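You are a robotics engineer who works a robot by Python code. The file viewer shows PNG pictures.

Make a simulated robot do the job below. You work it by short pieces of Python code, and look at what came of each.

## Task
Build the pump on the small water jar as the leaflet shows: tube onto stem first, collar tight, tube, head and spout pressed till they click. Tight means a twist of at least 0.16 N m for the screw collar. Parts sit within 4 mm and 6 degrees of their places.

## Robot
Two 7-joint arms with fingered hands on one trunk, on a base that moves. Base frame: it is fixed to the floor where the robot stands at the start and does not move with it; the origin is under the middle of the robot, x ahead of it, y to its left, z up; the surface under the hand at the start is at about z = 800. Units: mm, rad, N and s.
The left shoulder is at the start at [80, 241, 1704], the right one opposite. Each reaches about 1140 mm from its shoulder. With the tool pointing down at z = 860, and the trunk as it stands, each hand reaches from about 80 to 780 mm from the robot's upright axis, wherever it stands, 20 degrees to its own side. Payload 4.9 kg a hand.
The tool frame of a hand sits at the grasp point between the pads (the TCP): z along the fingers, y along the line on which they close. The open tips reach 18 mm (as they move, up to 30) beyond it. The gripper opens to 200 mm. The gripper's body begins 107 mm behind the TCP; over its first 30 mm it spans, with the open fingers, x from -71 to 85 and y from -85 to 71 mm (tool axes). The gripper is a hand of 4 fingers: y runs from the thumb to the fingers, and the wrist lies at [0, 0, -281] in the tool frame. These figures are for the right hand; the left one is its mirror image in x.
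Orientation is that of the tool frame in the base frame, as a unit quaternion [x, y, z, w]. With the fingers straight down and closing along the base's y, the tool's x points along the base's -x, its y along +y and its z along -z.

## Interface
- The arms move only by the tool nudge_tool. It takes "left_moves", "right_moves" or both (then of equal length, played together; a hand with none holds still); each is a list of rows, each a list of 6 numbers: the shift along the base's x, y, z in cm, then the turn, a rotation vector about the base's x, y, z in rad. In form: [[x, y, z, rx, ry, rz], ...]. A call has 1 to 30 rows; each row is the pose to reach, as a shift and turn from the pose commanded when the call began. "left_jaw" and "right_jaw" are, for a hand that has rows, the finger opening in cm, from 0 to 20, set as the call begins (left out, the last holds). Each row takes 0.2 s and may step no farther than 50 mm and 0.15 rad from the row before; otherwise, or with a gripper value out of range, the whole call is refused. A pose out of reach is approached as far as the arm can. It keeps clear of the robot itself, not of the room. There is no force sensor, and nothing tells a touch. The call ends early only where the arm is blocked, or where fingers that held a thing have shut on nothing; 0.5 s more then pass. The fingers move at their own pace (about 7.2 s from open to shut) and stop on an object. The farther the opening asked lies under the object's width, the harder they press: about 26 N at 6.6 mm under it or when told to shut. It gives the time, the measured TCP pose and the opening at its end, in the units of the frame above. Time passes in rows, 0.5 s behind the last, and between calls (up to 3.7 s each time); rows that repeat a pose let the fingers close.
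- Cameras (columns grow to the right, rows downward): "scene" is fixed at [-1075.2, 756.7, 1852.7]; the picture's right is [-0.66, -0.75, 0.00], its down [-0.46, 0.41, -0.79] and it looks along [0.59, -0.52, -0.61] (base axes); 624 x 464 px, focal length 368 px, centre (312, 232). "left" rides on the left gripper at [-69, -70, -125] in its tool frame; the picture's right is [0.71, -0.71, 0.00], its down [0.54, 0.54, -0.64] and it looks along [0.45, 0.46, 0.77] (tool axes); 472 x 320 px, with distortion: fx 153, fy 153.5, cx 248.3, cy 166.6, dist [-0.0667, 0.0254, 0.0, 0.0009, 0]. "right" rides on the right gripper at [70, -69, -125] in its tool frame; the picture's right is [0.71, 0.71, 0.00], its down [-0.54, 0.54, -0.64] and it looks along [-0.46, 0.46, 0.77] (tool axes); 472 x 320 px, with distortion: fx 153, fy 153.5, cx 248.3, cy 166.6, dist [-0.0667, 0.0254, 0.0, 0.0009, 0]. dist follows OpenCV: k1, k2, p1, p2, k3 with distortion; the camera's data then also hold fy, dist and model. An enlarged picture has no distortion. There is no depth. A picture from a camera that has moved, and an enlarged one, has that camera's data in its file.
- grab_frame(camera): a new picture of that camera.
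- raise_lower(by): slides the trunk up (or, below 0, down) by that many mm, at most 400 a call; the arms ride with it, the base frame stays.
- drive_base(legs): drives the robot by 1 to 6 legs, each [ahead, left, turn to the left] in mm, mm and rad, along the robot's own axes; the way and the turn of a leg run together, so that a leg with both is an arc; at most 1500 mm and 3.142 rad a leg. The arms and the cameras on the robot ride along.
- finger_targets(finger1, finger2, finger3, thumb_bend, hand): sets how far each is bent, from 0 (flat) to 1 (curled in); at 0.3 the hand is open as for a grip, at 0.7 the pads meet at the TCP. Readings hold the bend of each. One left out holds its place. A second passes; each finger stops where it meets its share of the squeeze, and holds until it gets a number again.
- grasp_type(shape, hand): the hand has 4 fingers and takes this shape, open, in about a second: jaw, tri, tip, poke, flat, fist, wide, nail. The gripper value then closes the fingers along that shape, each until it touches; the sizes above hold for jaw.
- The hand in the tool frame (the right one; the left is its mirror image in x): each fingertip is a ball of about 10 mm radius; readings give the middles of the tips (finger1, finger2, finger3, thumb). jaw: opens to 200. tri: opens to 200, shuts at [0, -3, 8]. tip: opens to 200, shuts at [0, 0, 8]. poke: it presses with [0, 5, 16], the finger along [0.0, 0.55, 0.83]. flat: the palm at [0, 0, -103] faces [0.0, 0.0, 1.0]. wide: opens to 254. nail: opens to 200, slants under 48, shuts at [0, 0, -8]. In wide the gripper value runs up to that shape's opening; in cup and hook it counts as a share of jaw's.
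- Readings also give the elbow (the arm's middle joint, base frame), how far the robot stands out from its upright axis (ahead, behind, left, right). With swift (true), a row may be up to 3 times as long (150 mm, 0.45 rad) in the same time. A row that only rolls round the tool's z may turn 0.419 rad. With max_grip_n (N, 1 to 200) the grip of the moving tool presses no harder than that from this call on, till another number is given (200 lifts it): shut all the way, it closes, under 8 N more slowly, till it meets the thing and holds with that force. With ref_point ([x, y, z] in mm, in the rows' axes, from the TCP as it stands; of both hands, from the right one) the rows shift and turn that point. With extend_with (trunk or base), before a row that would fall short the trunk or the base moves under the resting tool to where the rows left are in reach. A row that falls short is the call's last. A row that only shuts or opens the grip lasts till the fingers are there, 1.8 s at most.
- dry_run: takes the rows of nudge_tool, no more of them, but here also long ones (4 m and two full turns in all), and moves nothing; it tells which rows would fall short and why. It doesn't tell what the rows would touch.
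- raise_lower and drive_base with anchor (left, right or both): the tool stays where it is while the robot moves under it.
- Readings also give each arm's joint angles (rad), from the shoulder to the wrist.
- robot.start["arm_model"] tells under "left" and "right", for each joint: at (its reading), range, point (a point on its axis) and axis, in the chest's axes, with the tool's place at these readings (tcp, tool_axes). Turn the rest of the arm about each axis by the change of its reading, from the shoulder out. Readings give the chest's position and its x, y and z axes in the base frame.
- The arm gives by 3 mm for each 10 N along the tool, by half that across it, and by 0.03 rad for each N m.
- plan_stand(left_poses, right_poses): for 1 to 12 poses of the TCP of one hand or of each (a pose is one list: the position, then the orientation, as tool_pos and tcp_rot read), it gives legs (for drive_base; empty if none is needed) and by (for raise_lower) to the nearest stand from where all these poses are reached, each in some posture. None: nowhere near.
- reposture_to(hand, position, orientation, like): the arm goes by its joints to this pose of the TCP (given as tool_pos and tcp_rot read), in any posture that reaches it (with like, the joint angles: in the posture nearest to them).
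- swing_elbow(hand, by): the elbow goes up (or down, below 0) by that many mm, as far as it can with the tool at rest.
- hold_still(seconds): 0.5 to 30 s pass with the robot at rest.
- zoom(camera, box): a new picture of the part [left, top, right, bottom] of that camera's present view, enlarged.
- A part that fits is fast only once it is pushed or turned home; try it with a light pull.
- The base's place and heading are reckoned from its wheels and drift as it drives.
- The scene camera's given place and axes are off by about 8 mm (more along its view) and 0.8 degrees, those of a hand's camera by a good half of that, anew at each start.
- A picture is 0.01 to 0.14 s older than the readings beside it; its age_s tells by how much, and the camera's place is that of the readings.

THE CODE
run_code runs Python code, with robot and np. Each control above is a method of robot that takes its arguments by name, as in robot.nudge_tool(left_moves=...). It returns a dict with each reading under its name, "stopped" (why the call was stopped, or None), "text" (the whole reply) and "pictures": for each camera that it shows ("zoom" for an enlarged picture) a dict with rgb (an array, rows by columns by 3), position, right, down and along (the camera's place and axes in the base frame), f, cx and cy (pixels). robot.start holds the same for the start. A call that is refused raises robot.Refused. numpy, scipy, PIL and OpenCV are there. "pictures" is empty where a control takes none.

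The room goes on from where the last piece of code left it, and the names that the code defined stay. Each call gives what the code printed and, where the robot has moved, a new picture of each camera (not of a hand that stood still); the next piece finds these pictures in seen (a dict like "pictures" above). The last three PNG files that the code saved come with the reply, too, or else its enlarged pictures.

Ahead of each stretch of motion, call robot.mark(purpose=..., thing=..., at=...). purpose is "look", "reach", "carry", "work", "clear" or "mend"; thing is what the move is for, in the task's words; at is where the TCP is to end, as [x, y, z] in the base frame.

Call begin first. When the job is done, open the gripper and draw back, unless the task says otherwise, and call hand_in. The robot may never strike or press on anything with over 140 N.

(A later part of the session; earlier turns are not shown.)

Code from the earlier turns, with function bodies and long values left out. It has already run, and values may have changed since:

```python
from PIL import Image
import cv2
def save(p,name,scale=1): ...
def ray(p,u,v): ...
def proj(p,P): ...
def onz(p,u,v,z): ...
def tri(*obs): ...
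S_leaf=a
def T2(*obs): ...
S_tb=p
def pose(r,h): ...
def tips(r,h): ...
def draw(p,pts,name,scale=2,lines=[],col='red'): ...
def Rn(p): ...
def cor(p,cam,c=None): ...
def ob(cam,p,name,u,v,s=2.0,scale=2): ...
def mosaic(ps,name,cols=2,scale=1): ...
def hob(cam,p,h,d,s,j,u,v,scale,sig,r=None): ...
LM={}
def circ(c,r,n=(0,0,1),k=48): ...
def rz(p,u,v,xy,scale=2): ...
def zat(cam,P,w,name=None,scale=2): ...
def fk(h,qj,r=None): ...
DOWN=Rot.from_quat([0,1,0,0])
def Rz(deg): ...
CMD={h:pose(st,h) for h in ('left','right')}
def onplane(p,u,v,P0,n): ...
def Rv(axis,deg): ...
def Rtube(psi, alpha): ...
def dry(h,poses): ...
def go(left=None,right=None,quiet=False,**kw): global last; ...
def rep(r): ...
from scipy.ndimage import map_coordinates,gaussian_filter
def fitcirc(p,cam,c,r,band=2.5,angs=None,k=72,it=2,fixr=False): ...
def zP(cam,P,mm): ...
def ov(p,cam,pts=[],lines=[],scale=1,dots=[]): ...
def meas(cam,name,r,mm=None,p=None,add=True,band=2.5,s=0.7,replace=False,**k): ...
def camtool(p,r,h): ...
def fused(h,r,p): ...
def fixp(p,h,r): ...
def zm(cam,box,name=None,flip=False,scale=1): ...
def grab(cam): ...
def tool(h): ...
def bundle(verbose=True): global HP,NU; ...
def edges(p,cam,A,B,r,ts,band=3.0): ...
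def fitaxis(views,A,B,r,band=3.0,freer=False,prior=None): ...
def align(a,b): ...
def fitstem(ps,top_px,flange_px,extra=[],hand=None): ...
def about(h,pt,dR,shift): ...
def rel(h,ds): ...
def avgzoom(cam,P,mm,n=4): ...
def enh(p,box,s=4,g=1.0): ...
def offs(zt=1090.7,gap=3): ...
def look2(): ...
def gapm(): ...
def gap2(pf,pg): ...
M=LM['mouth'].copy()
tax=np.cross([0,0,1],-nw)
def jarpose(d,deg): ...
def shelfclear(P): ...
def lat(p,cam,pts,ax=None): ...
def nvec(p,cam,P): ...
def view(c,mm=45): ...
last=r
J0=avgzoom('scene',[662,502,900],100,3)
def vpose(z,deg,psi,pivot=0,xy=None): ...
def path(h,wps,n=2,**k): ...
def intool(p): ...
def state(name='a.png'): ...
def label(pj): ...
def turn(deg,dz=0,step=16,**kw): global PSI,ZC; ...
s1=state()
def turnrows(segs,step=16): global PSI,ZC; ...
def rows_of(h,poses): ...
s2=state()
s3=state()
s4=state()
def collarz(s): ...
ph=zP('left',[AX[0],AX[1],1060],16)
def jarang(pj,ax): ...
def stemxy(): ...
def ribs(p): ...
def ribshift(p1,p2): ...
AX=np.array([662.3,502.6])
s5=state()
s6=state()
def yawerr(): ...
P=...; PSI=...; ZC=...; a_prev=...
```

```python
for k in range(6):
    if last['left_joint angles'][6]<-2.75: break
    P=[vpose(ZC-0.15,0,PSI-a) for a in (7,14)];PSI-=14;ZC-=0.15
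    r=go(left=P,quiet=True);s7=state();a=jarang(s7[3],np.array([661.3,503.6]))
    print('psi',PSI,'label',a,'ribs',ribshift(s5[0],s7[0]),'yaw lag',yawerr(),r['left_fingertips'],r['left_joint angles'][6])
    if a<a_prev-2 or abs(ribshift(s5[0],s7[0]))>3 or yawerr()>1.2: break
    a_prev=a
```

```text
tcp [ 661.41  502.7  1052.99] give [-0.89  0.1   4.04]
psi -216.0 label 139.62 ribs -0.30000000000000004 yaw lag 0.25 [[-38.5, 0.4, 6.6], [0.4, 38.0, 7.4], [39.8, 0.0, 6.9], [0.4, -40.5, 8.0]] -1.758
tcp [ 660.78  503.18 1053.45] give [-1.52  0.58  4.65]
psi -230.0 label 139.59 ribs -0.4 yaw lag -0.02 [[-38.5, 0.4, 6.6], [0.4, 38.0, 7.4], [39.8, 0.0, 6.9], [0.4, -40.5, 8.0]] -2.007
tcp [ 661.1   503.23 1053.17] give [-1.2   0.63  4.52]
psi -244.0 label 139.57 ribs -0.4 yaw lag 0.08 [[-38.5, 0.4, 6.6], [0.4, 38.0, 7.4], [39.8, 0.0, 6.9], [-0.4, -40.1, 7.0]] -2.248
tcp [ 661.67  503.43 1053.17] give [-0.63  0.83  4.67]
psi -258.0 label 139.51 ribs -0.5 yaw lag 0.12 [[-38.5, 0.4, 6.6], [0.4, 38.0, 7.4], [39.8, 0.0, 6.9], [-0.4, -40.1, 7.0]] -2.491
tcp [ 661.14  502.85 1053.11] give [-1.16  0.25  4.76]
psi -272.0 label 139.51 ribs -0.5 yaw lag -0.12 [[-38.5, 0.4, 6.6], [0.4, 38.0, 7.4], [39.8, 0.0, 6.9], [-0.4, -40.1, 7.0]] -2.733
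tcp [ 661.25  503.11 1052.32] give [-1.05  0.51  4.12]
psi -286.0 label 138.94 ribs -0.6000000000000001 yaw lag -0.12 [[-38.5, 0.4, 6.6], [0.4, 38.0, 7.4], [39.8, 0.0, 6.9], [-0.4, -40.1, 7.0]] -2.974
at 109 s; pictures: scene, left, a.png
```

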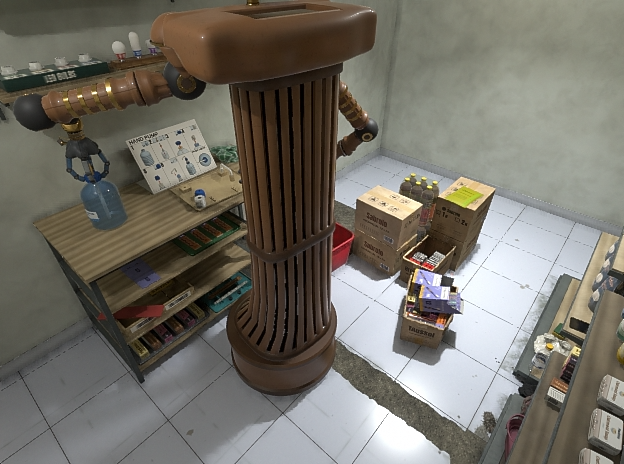

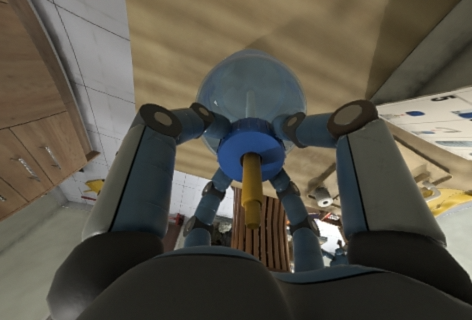

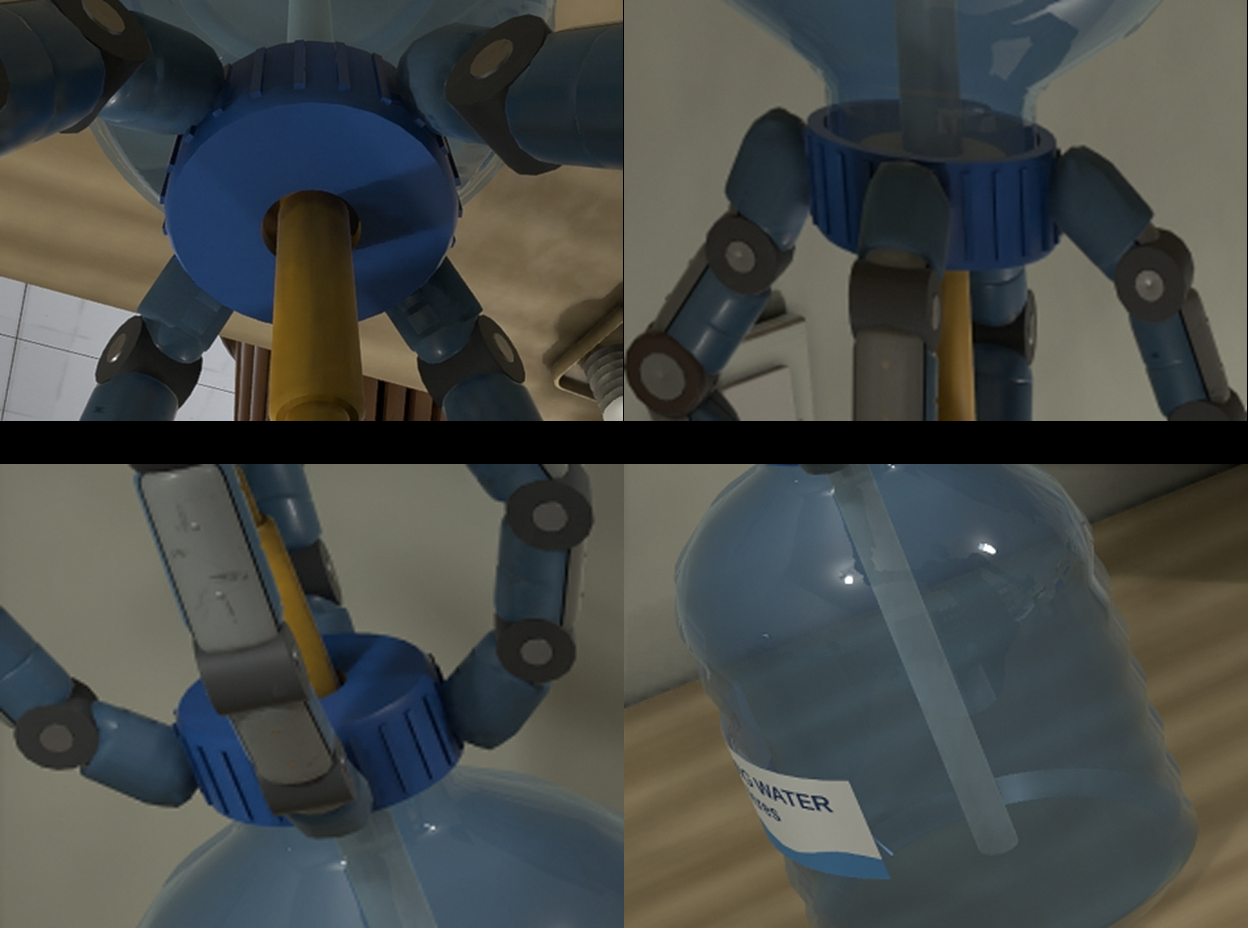

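```python
ph=zP('left',[661.3,503,1058],16);enh(ph,(0,0,472,319),2,.5).save('b.png')
pf=avgzoom('right',[661.3,503,1075],60,3);save(pf,'a.png',2)
```

```text
at 109 s; pictures: b.png, a.png
```

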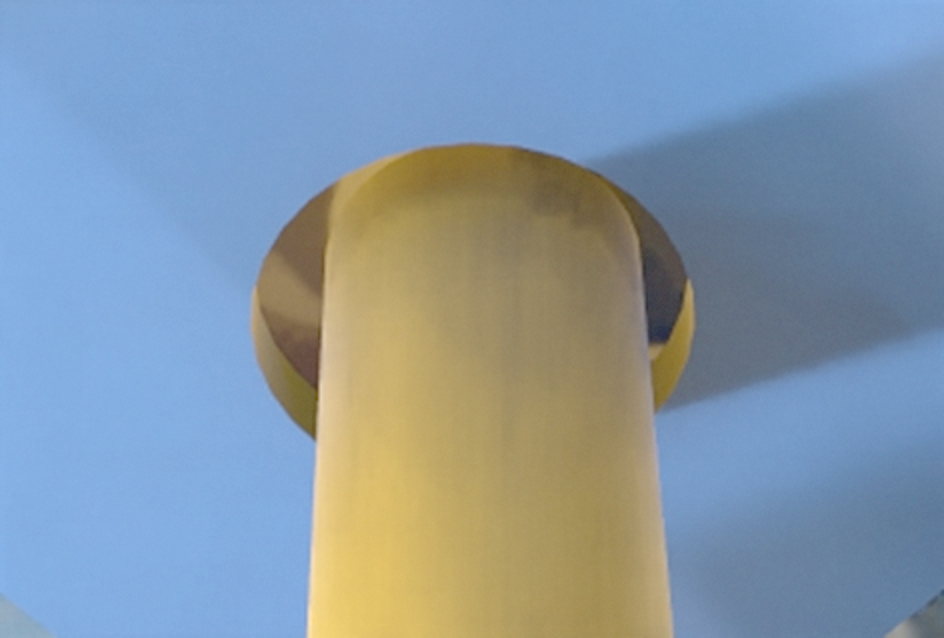

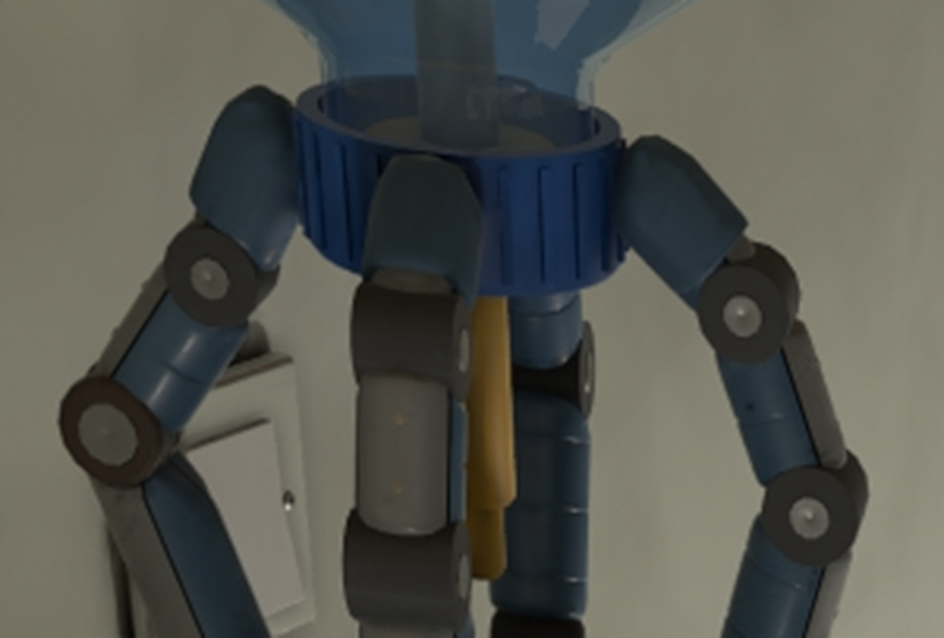

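```python
AX=np.array([662.3,502.8]);ZC+=4.2
r=go(left=[vpose(ZC,0,PSI)]*3,left_jaw=8.0,quiet=True);print(r['left_opening'],r['time_s']);assert r['left_opening']>75
n=10;P=[vpose(ZC,0,PSI+190*(i+1)/n) for i in range(n)];PSI+=190
r=go(left=P,quiet=True);print(tool('left')[0],r['left_joint angles'])
r=go(left=[CMD['left']],left_jaw=0,quiet=True);s5=state();a_prev=jarang(s5[3],np.array([661.3,503.6]));print(a_prev,yawerr(),r['left_fingertips'])
for k in range(11):
    if last['left_joint angles'][6]<-2.75: break
    P=[]
    if k==0: P=[vpose(ZC-2.5,0,PSI),vpose(ZC-5,0,PSI)];ZC-=5
    P+=[vpose(ZC-0.1,0,PSI-a) for a in (6.5,13)];PSI-=13;ZC-=0.1
    r=go(left=P,quiet=True);s7=state();a=jarang(s7[3],np.array([661.3,503.6]))
    print('psi',PSI,'label',a,'ribs',ribshift(s5[0],s7[0]).round(1),'yaw lag',yawerr(),r['left_fingertips'],r['left_joint angles'][6])
    if a<a_prev-2 or abs(ribshift(s5[0],s7[0]))>3 or yawerr()>1.2: break
    a_prev=a
```

```text
81.3 110.5
[ 660.67  503.23 1051.87] [1.218, 1.276, -1.709, 1.583, 1.269, -1.433, 0.305]
tcp [ 660.82  503.39 1052.05] give [-1.48  0.59 -0.35]
138.53 0.07 [[-38.1, 0.6, 6.9], [-1.4, 39.9, 7.0], [40.0, 0.9, 7.0], [-0.1, -37.2, 7.0]]
tcp [ 661.38  502.14 1050.58] give [-0.92 -0.66  3.28]
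psi -109.0 label 138.55 ribs -0.1 yaw lag 0.05 [[-38.1, 0.6, 6.9], [-0.5, 40.4, 6.7], [39.6, 0.5, 7.1], [-0.1, -37.2, 7.0]] 0.075
tcp [ 661.21  503.88 1050.52] give [-1.09  1.08  3.32]
psi -122.0 label 136.71 ribs -0.2 yaw lag 0.4 [[-38.1, 0.6, 6.9], [-0.5, 40.4, 6.7], [39.6, 0.5, 7.1], [-0.1, -37.2, 7.0]] -0.143
tcp [ 661.18  503.28 1050.39] give [-1.12  0.48  3.29]
psi -135.0 label 136.63 ribs -0.4 yaw lag 0.11 [[-37.2, 1.2, 6.7], [-0.5, 40.4, 6.7], [39.6, 0.5, 7.1], [-0.1, -37.2, 7.0]] -0.37
tcp [ 661.54  503.26 1050.51] give [-0.76  0.46  3.51]
psi -148.0 label 136.74 ribs -0.3 yaw lag 0.18 [[-38.1, 0.1, 6.4], [-0.5, 40.4, 6.7], [39.6, 0.5, 7.1], [-0.1, -37.2, 7.0]] -0.592
tcp [ 662.08  503.26 1050.54] give [-0.22  0.46  3.64]
psi -161.0 label 136.71 ribs -0.4 yaw lag 0.18 [[-37.6, 0.8, 7.4], [-0.5, 40.4, 6.7], [39.6, 0.5, 7.1], [-0.1, -37.2, 7.0]] -0.815
tcp [ 661.58  503.21 1050.3 ] give [-0.72  0.41  3.5 ]
psi -174.0 label 131.13 ribs -0.4 yaw lag 0.41 [[-36.6, 0.0, 6.4], [-0.5, 40.4, 6.7], [39.6, 0.5, 7.1], [-0.1, -37.2, 7.0]] -1.037
at 121 s; pictures: scene, left, a.png
```

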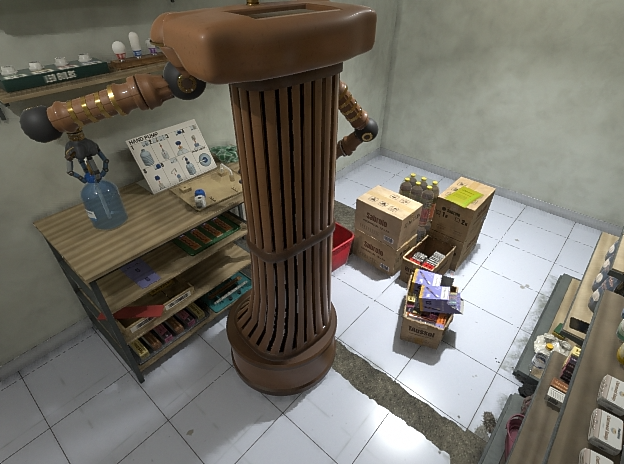

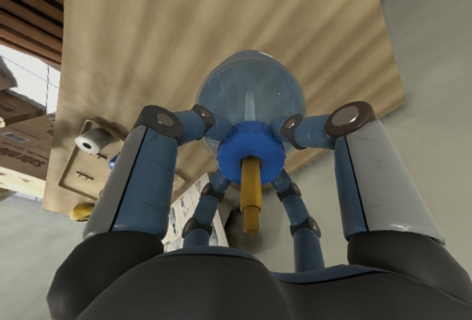

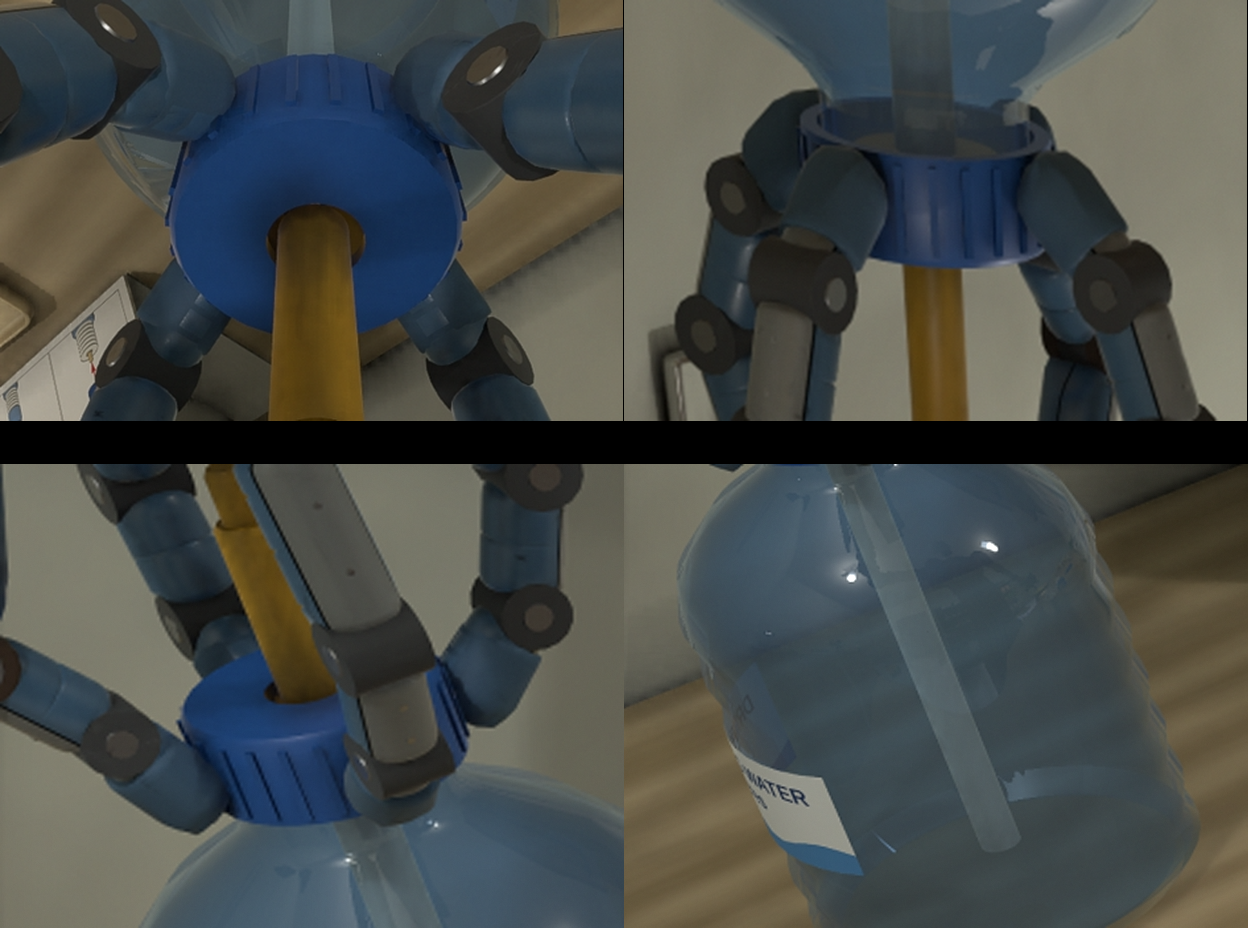

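```python
AX=np.array([662.2,502.9]);a_prev=a
for k in range(10):
    P=[]
    if k==0: P=[vpose(ZC-2.5,0,PSI),vpose(ZC-5.3,0,PSI)];ZC-=5.3
    P+=[vpose(ZC,0,PSI-a) for a in (3,6)];PSI-=6
    r=go(left=P,quiet=True);s7=state();a=jarang(s7[3],np.array([661.3,503.6]))
    print('psi',PSI,'label',a,'ribs',ribshift(s5[0],s7[0]).round(1),'yaw lag',yawerr(),r['left_fingertips'],r['left_joint angles'][6])
    if a<a_prev-2 or a<126 or abs(ribshift(s5[0],s7[0]))>3 or yawerr()>1.2: break
    a_prev=a
```

```text
tcp [ 662.96  503.71 1050.13] give [0.76 0.81 8.63]
psi -180.0 label 131.15 ribs -0.6 yaw lag 0.66 [[-37.0, 1.2, 7.2], [-0.5, 40.4, 6.7], [39.6, 0.5, 7.1], [-0.1, -37.2, 7.0]] -1.138
tcp [ 663.16  503.7  1048.91] give [0.96 0.8  7.41]
psi -186.0 label 131.06 ribs -0.9 yaw lag 0.38 [[-37.0, 1.2, 7.2], [-0.5, 40.4, 6.7], [39.6, 0.5, 7.1], [-0.1, -37.2, 7.0]] -1.244
tcp [ 663.55  503.76 1049.65] give [1.35 0.86 8.15]
psi -192.0 label 130.95 ribs -0.7 yaw lag 0.45 [[-37.0, 1.2, 7.2], [-0.5, 40.4, 6.7], [39.6, 0.5, 7.1], [-0.1, -37.2, 7.0]] -1.349
tcp [ 664.09  502.5  1048.85] give [ 1.89 -0.4   7.35]
psi -198.0 label 127.18 ribs -1.3 yaw lag 0.7 [[-37.0, 1.2, 7.2], [0.9, 39.9, 7.0], [39.6, 0.5, 7.1], [-0.1, -37.2, 7.0]] -1.45
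at 124 s; pictures: scene, left, a.png
```

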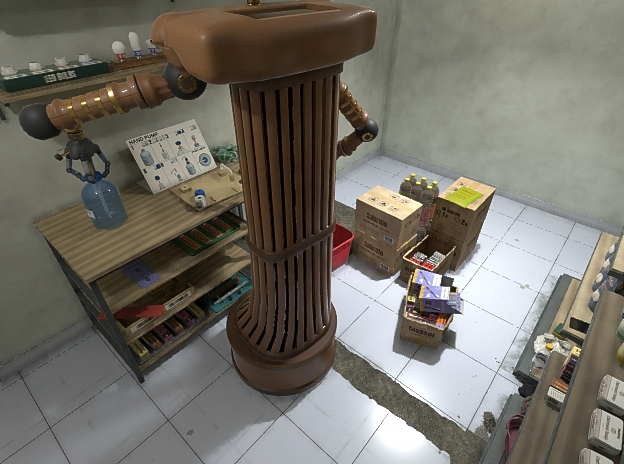

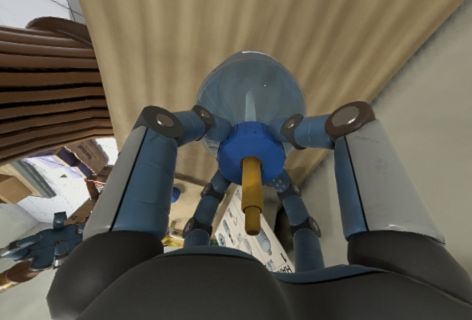

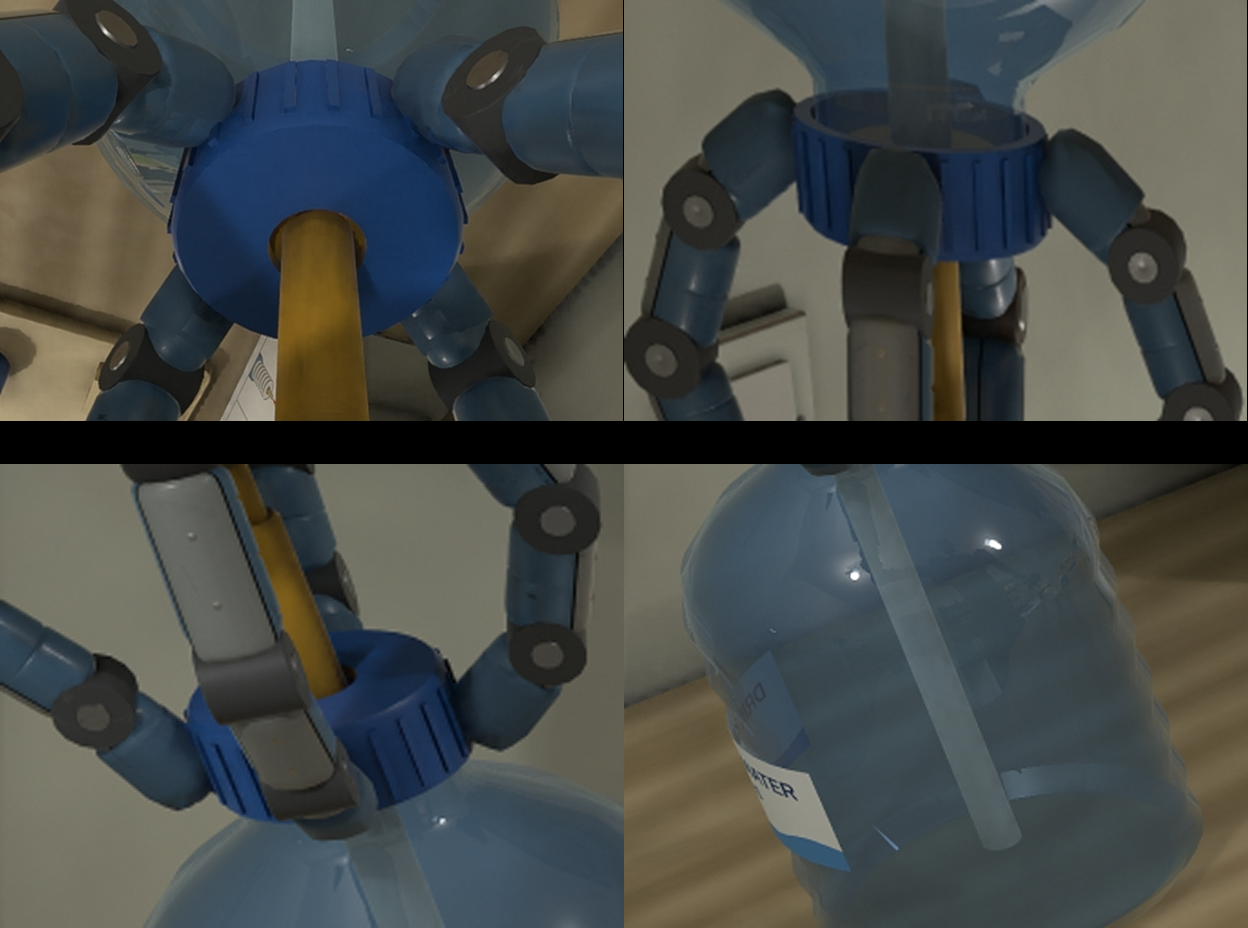

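```python
g_before=zm('left',[0,0,472,200])
robot.mark(purpose='clear',thing='collar',at=[662.,503.,1160.])
AX=np.array([663.4,502.7])
r=go(left=[vpose(ZC+4,0,PSI+0.5),vpose(ZC+7.3,0,PSI+0.7)],quiet=True);ZC+=7.3;PSI+=0.7
g_after=zm('left',[0,0,472,200]);s8=state();print('lag',yawerr(),'ribs',ribshift(s5[0],s8[0]),'label',jarang(s8[3],np.array([663.4,502.7])))
r=go(left=[CMD['left']],left_jaw=7.8,quiet=True);assert r['left_opening']>74
Bl=LM['bellows'].copy();GB=Rv(tax,6)*Rz(-165)*DOWN;OT=np.array([-1.4,-2.0,1.2])
def tpose(c,ztip,R): return (np.r_[c[:2],ztip]-R.apply([0,0,8])-OT,R)
PL=path('left',[vpose(1085,4,PSI),vpose(1160,7,PSI+4),([600,370,1150],Rv(tax,7)*Rz(-185)*DOWN),([498,130,965],GB),tpose(Bl,885,GB)],18)
print(len(PL),min(shelfclear(PL)),[p.round().tolist() for p,_ in PL[3:9]],dry('left',PL))
robot.mark(purpose='reach',thing='bellows',at=[float(Bl[0]),float(Bl[1]),850.])
r=go(left=PL,left_jaw=7.0);print(tool('left')[0]-CMD['left'][0])
ims=[meas('left','bellows',9.6,36,s=0.7)]
Sj=avgzoom('scene',M+[0,0,25],45,3);Rj=avgzoom('right',M+[0,0,30],55,3)
mosaic(ims+[ov(Rj,'right',[M,M+[0,0,75]])],'a.png',2,1.5);ov(Sj,'scene',[M,M+[0,0,75]],scale=2).save('b.png')
```

```text
tcp [ 663.14  503.09 1049.98] give [-0.26  0.39  1.18]
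lag -0.03 ribs 0.4 label 122.67
25 26 [[664.0, 505.0, 1093.0], [664.0, 505.0, 1126.0], [664.0, 505.0, 1156.0], [661.0, 498.0, 1158.0], [647.0, 470.0, 1157.0], [628.0, 430.0, 1155.0]] every row is in reach
left [488.7 111.  892.4] err [-1.8  -1.77  0.64] [-0.29  0.23 -0.17] open 69.0 [[-44.1, -0.3, 8.3], [0.4, 45.4, 7.6], [44.6, 0.2, 8.2], [0.3, -44.5, 8.6]] q [0.864, 1.0, -2.112, 1.986, 0.721, -1.379, 0.063]
right [322.2 -62.4 963.8] err [-0.8 -3.4 -1.2] [-0.13  0.05 -0.15] open 59.8 [[40.7, 0.0, 7.6], [-0.4, 39.1, 7.4], [-39.8, -0.3, 7.6], [0.5, -40.9, 7.7]] q [-1.126, -0.819, 0.421, 1.78, 2.55, -0.838, 3.012]
t 133.3 chest [3.4, -0.1, 1533.9] [-3.9, -4.7, 0.0]
[-1.27 -1.08  0.82]
left bellows [-0.13  0.83  0.  ] 9.73 0.02
at 133 s; pictures: scene, left, a.png, b.png
```

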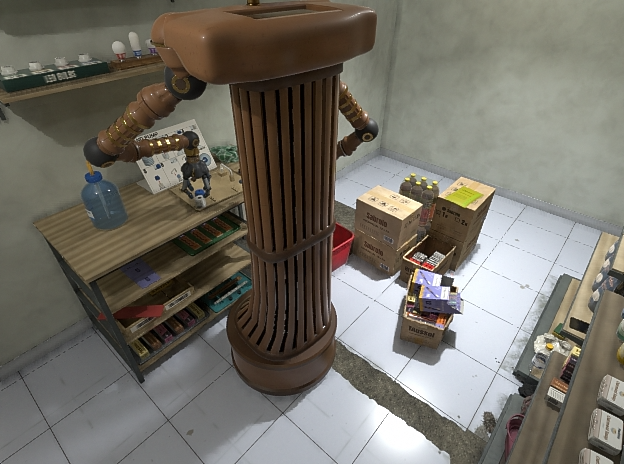

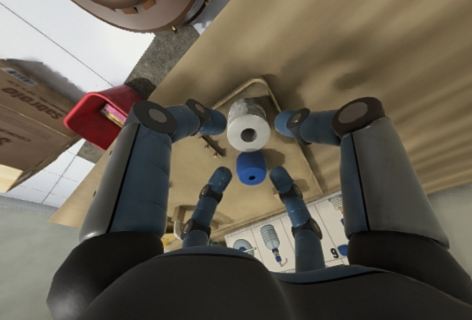

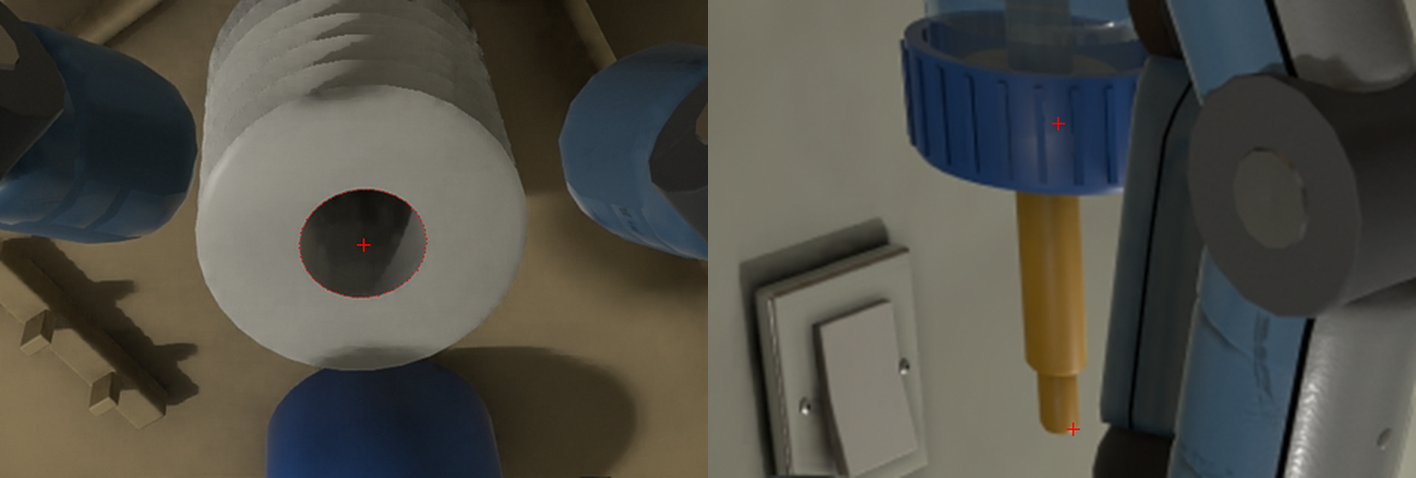

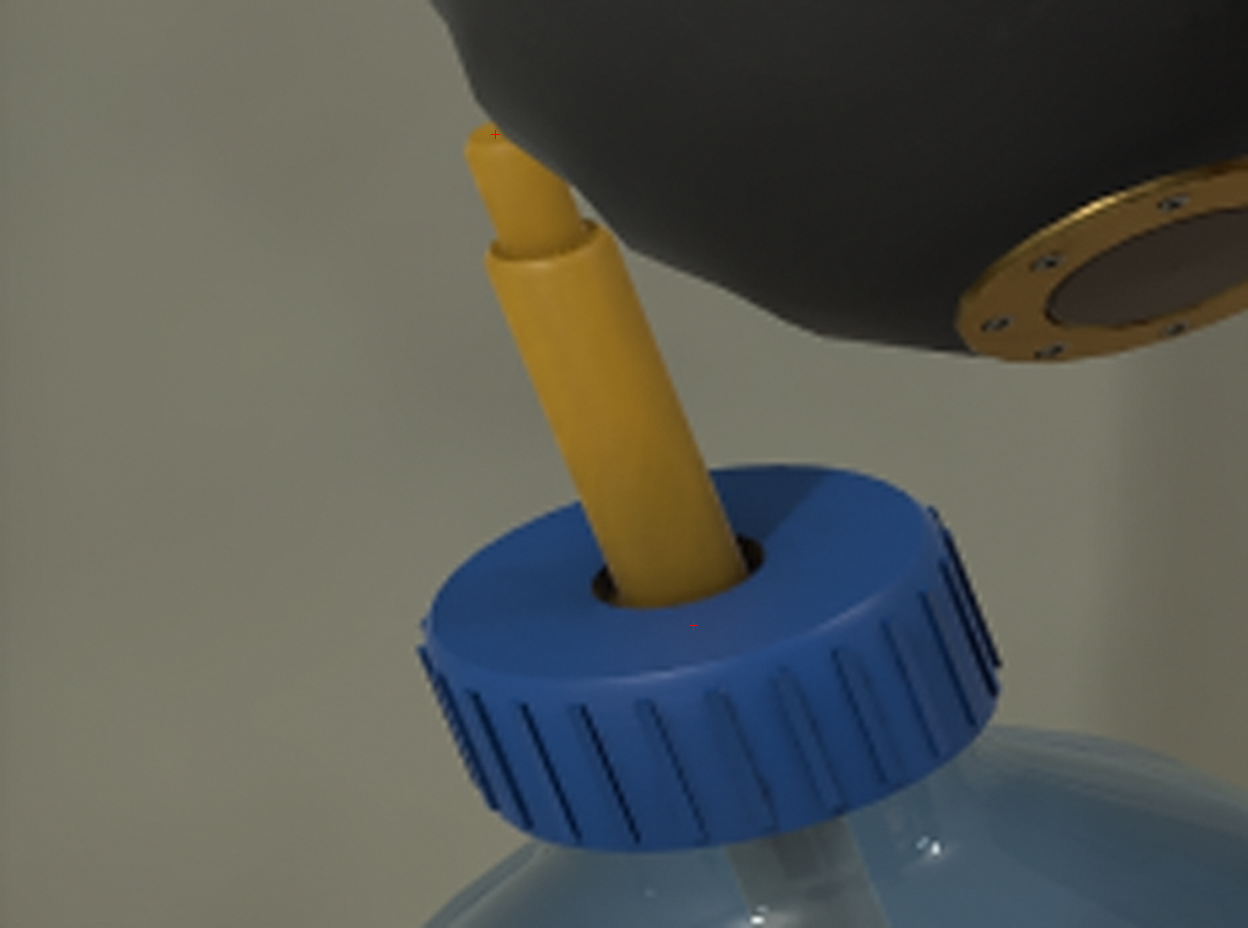

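```python
J1=avgzoom('scene',[662,502,900],100,3);mosaic([ov(J0,'scene',scale=2).crop((100,300,760,900)),ov(J1,'scene',scale=2).crop((100,300,760,900))],'a.png')
print(lat(Sj,'scene',[(485,260),(613,235)]),lat(Sj,'scene',[(592,590),(764,553)]),lat(Rj,'right',[((1025-708)/.75,361/.75),((1086-708)/.75,364/.75)]))
```

```text
(np.float64(0.95), np.float64(7.85), np.float64(1108.1)) (np.float64(0.7), np.float64(10.8), np.float64(1058.4)) (np.float64(3.8), np.float64(7.9), np.float64(1108.1))
at 133 s; pictures: a.png
```

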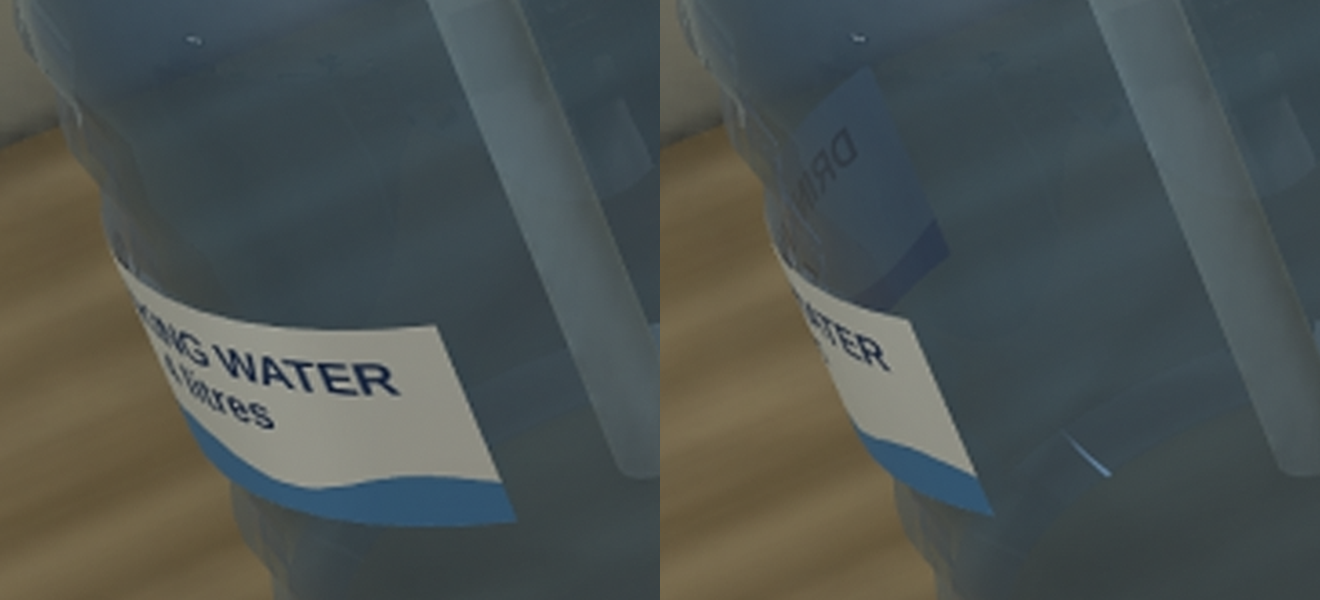

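```python
def oncyl(p,cam,u,v,ax,R=79.8,far=False):
    o,d=ray(cor(p,cam),u,v);e=o[:2]-ax;a=d[:2]@d[:2];b=e@d[:2];t=(-b+(1 if far else -1)*np.sqrt(b*b-a*(e@e-R**2)))/a;P=o+t*d;return round(np.degrees(np.arctan2(P[1]-ax[1],P[0]-ax[0])),1),round(P[2],1)
AXn=np.array([663.3,501.7])
print([oncyl(J0,'scene',(u+100)/2,(v+300)/2,M[:2]) for u,v in [(437,326),(517,521)]])
print([oncyl(J1,'scene',(u-560)/2,(v+300)/2,AXn) for u,v in [(909,320),(995,517)]],[oncyl(J1,'scene',(u-560)/2,(v+300)/2,AXn,far=True) for u,v in [(868,65),(950,252)]])
q=cor(S_tb,'scene');BL,TL=LM['leafBL'],LM['leafTL'];BR=onz(q,1040/2,133/2,BL[2]);ex=(BR-BL);Wd=np.linalg.norm(ex);ex/=Wd;ey=TL-BL;Ht=np.linalg.norm(ey);ey/=Ht;print(Wd,Ht,ex@ey)
def rect(p,cam,x0,x1,y0,y1,s=6):
    X,Y=np.meshgrid(np.arange(x0,x1,1/s),np.arange(y1,y0,-1/s));uv=proj(cor(p,cam),BL+np.outer(X.ravel(),ex)+np.outer(Y.ravel(),ey)).reshape(*X.shape,2).astype(np.float32)-.5
    return Image.fromarray(cv2.remap(p['rgb'],uv[...,0],uv[...,1],cv2.INTER_CUBIC))
rect(S_leaf,'scene',Wd/2-5,Wd,0,Ht*.5,5).save('a.png')
```

```text
[(np.float64(151.1), np.float64(911.4)), (np.float64(150.9), np.float64(861.6))]
[(np.float64(122.0), np.float64(911.2)), (np.float64(122.0), np.float64(860.9))] [(np.float64(33.2), np.float64(911.6)), (np.float64(33.0), np.float64(862.6))]
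413.0204925215474 300.2270974758825 -0.009992210103730338
at 133 s; pictures: a.png
```

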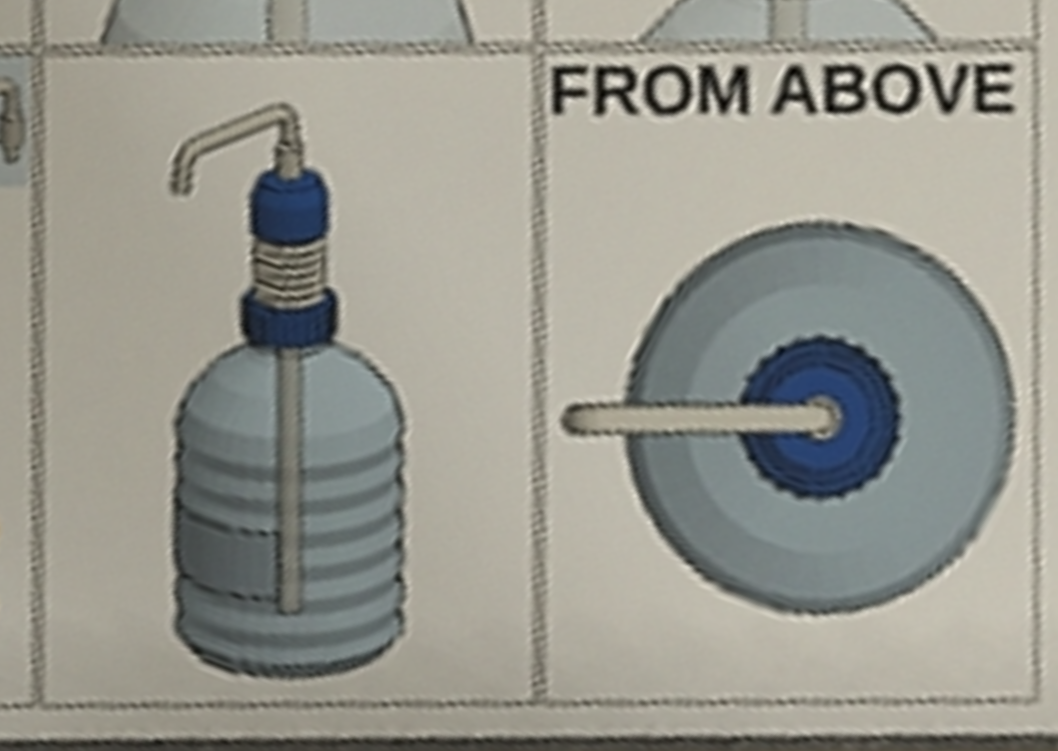

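```python
OT=np.array([-1.4,-1.5,0.9]);Bl=LM['bellows']+[-0.1,0.4,0]
r=go(left=path('left',[tpose(Bl,839,GB)],4),quiet=True);print(tool('left')[0])
r=go(left=[CMD['left']],left_jaw=0,max_grip_n=15);assert 40<r['left_opening']<55
tp,tR=tool('left');b0=zP('left',tp,40);BT=tR.inv().apply(Bl-tp);print(BT)
AX=AXn.copy();OL=np.array([-1.0,-1.2,0.9])
def ppose(pt,z,R,dxy=(0,0)): return (np.r_[AX+dxy,z]-R.apply(pt)-OL,R)
p1=CMD['left'][0]
PL=path('left',[(p1+[0,0,70],GB),([560,320,1150],GB),([625,445,1192],GB),ppose(BT,1125+50.6+9,GB)],18);print(len(PL),min(shelfclear(PL)),dry('left',PL))
robot.mark(purpose='carry',thing='bellows',at=[662.5,501.7,1102.])
r=go(left=PL);tp,tR=tool('left');print(tp,tp+tR.apply(BT));b1=zP('left',tp,40);mosaic([b0,b1],'c.png',2,1.3)
pe,pf=view(np.r_[AX,1140])
```

```text
[489.76 111.32 847.69]
left [490.3 111.8 847.1] err [-0.1  -0.87  1.04] [-0.29  0.23 -0.17] open 44.4 [[-31.9, 0.2, 7.6], [-0.5, 32.0, 6.6], [31.1, 0.1, 7.3], [-0.2, -30.1, 7.7]] q [0.857, 0.955, -2.152, 1.89, 0.677, -1.309, 0.04]
right [322.3 -62.4 963.8] err [-0.7 -3.4 -1.2] [-0.13  0.05 -0.15] open 59.8 [[40.7, 0.0, 7.6], [-0.4, 39.1, 7.4], [-39.8, -0.3, 7.6], [0.5, -40.9, 7.7]] q [-1.126, -0.819, 0.421, 1.78, 2.55, -0.838, 3.012]
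t 136.2 chest [3.4, -0.2, 1533.9] [-3.9, -4.7, 0.0]
[ 0.44  0.38 -6.1 ]
20 28 every row is in reach
left [ 662.4  502.7 1178.6] err [-2.02 -0.53  1.02] [-0.4   0.21 -0.29] open 44.4 [[-30.7, -0.3, 7.7], [-0.5, 32.0, 6.6], [30.4, -0.3, 8.2], [-0.2, -30.1, 7.7]] q [1.278, 1.45, -1.625, 1.756, 1.388, -1.454, -0.826]
right [321.8 -60.3 963.5] err [-1.2 -1.3 -1.5] [-0.2   0.06 -0.  ] open 59.8 [[40.7, 0.0, 7.6], [-0.4, 39.1, 7.4], [-39.8, -0.3, 7.6], [0.5, -40.9, 7.7]] q [-1.126, -0.819, 0.421, 1.778, 2.55, -0.84, 3.011]
t 141.3 chest [4.1, 1.4, 1534.5] [-3.9, -4.7, 0.0]
[ 663.46  502.55 1178.59] [ 663.37  502.25 1184.72]
at 141 s; pictures: scene, left, c.png, a.png, b.png
```

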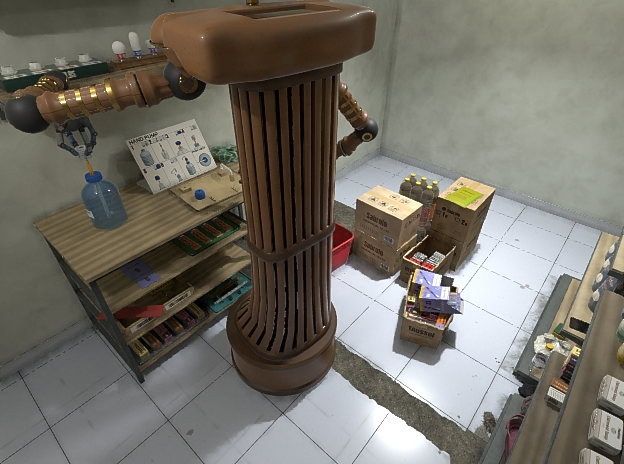

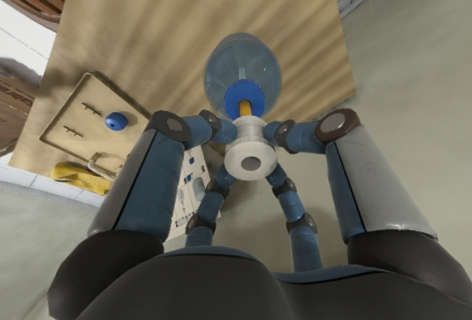

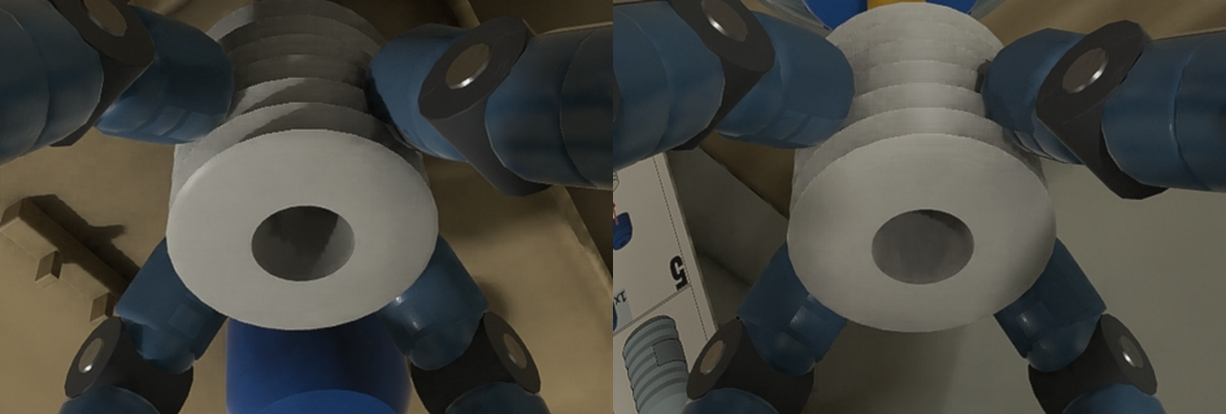

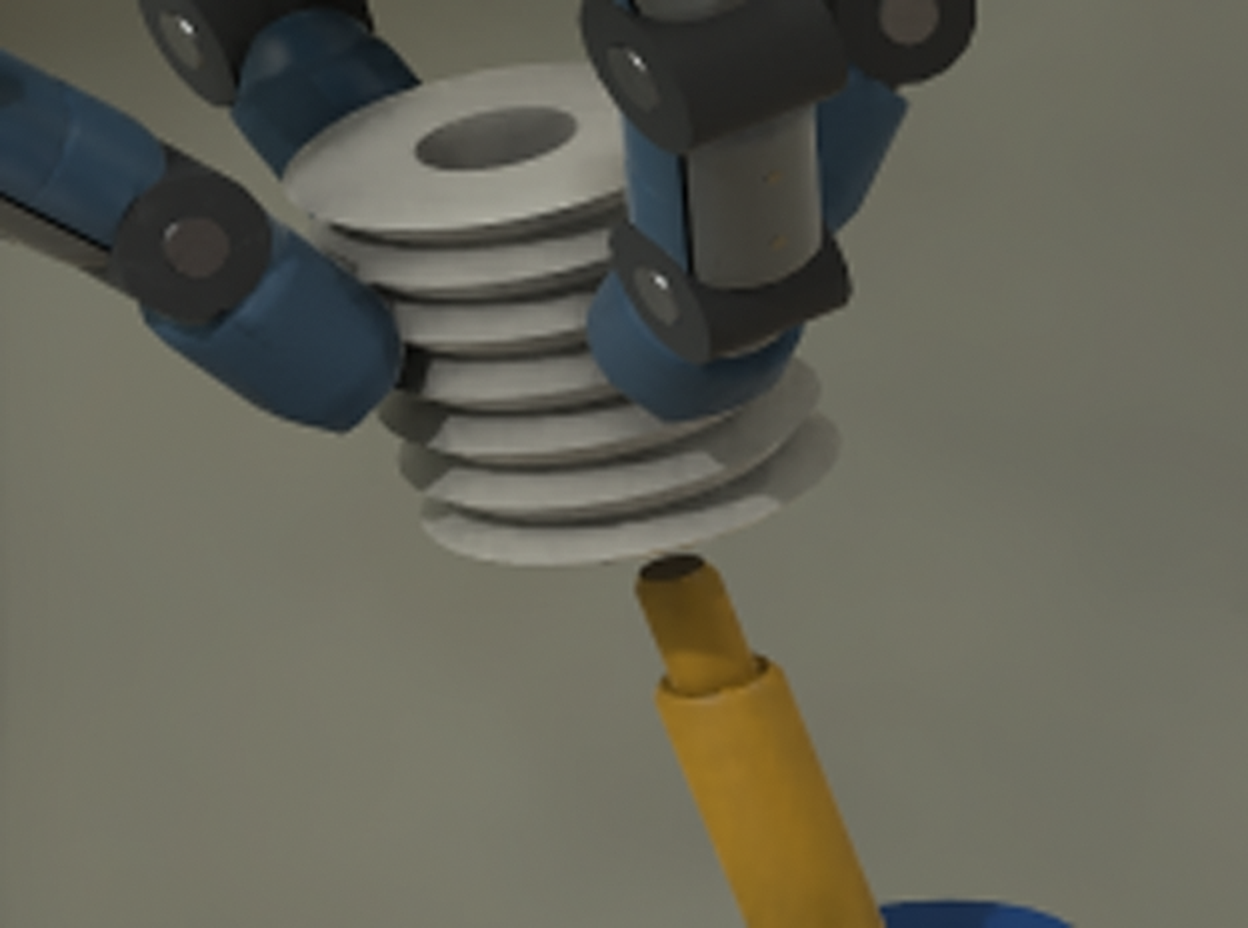

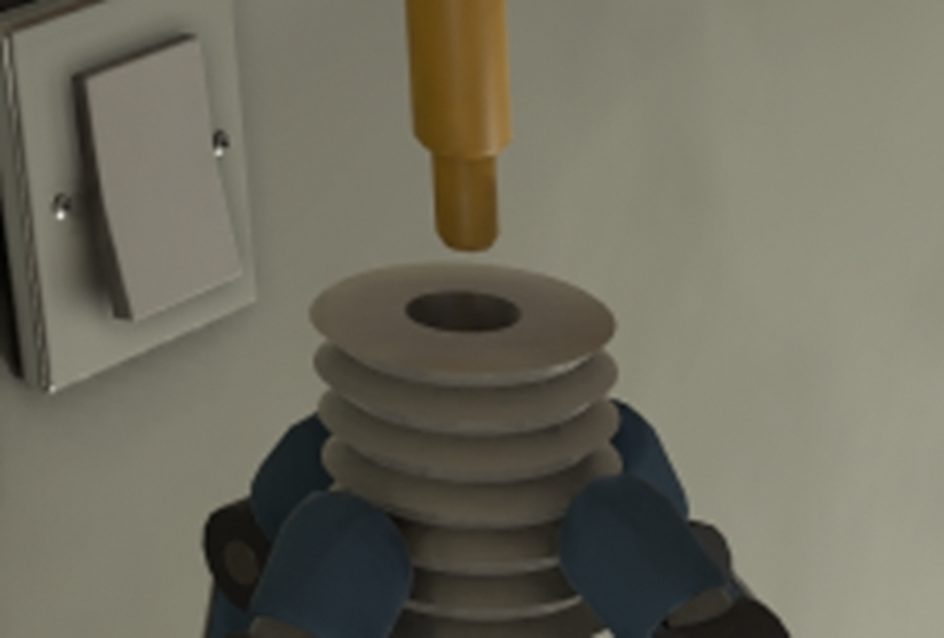

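```python
N=np.array([nvec(pe,'scene',M),nvec(pf,'right',M)])
a1=lat(pe,'scene',[(656,695),(783,673)]);a2=lat(pe,'scene',[(420,520),(841,437)]);a3=lat(pe,'scene',[(415,155),(578,122)])
b1_=lat(pf,'right',[(415,140),(512,142)]);b2=lat(pf,'right',[(310,313),(616,325)]);b3=lat(pf,'right',[(321,456),(622,463)])
print(a1,a2,a3,b1_,b2,b3)
ob_=np.linalg.solve(N,[a2[0]-a1[0],b2[0]-b1_[0]]);print('bottom-stem',ob_)
c,rr,e,pts=fitcirc(b1,'left',tp+tR.apply(BT),9.7);print('top by left cam',c,rr,e)
print('stem y by scene',np.linalg.solve([N[0],[1,0]],[a1[0],0.9])+M[:2],'top y',np.linalg.solve([N[0],[1,0]],[a3[0],0.9])+M[:2])
ps=zP('left',np.r_[AX,1070],40);c2,rr,e,pts=fitcirc(ps,'left',np.r_[AX,1058.3],10.85,angs=np.linspace(60,240,30),fixr=True);print('collar hole by left cam',c2,e)
```

```text
(np.float64(1.0), np.float64(7.7), np.float64(1107.9)) (np.float64(0.45), np.float64(25.45), np.float64(1138.8)) (np.float64(0.7), np.float64(9.7), np.float64(1187.6)) (np.float64(1.05), np.float64(7.85), np.float64(1108.8)) (np.float64(2.55), np.float64(25.35), np.float64(1137.6)) (np.float64(2.5), np.float64(25.5), np.float64(1161.6))
bottom-stem [1.86 0.29]
top by left cam [ 666.46  500.66 1184.72] 9.956544465960535 0.04560516712432516
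stem y by scene [663.41 501.37] top y [663.41 501.68]
collar hole by left cam [ 663.31  501.22 1058.3 ] 0.029512100630314286
at 141 s; pictures: 915_zoom.png
```

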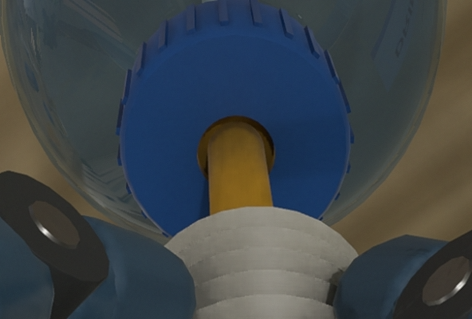

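```python
r=go(left=rel('left',[(-1.9,-.3,-5),(-1.9,-.3,-15),(-1.9,-.3,-26),(-1.9,-.3,-36)]),quiet=True)
gv=tool('left')[0]-CMD['left'][0]-OL;print(gv);assert gv[2]<2
r=go(left=rel('left',[(0,0,-12),(0,0,-26),(0,0,-38),(0,0,-44)]));print(tool('left')[0],tool('left')[0]-CMD['left'][0]-OL)
pe,pf=view(np.r_[AX,1085])
```

```text
[ 0.13 -0.91 -1.08]
left [ 661.6  499.6 1100.7] err [-0.92 -3.33  3.12] [-0.32  0.46 -0.17] open 44.8 [[-31.5, -0.5, 6.6], [-0.5, 32.0, 6.6], [30.6, -1.1, 7.2], [-0.2, -30.1, 7.7]] q [1.274, 1.36, -1.714, 1.712, 1.286, -1.377, -0.838]
right [321.5 -60.7 963.5] err [-1.5 -1.7 -1.5] [-0.2   0.03 -0.19] open 59.8 [[40.7, 0.0, 7.6], [-0.4, 39.1, 7.4], [-39.8, -0.3, 7.6], [0.5, -40.9, 7.7]] q [-1.126, -0.819, 0.421, 1.777, 2.55, -0.84, 3.011]
t 143.7 chest [2.7, 0.4, 1533.8] [-3.9, -4.7, 0.0]
[ 661.36  500.15 1100.36] [-0.16 -1.58  1.88]
at 144 s; pictures: scene, left, a.png, b.png
```

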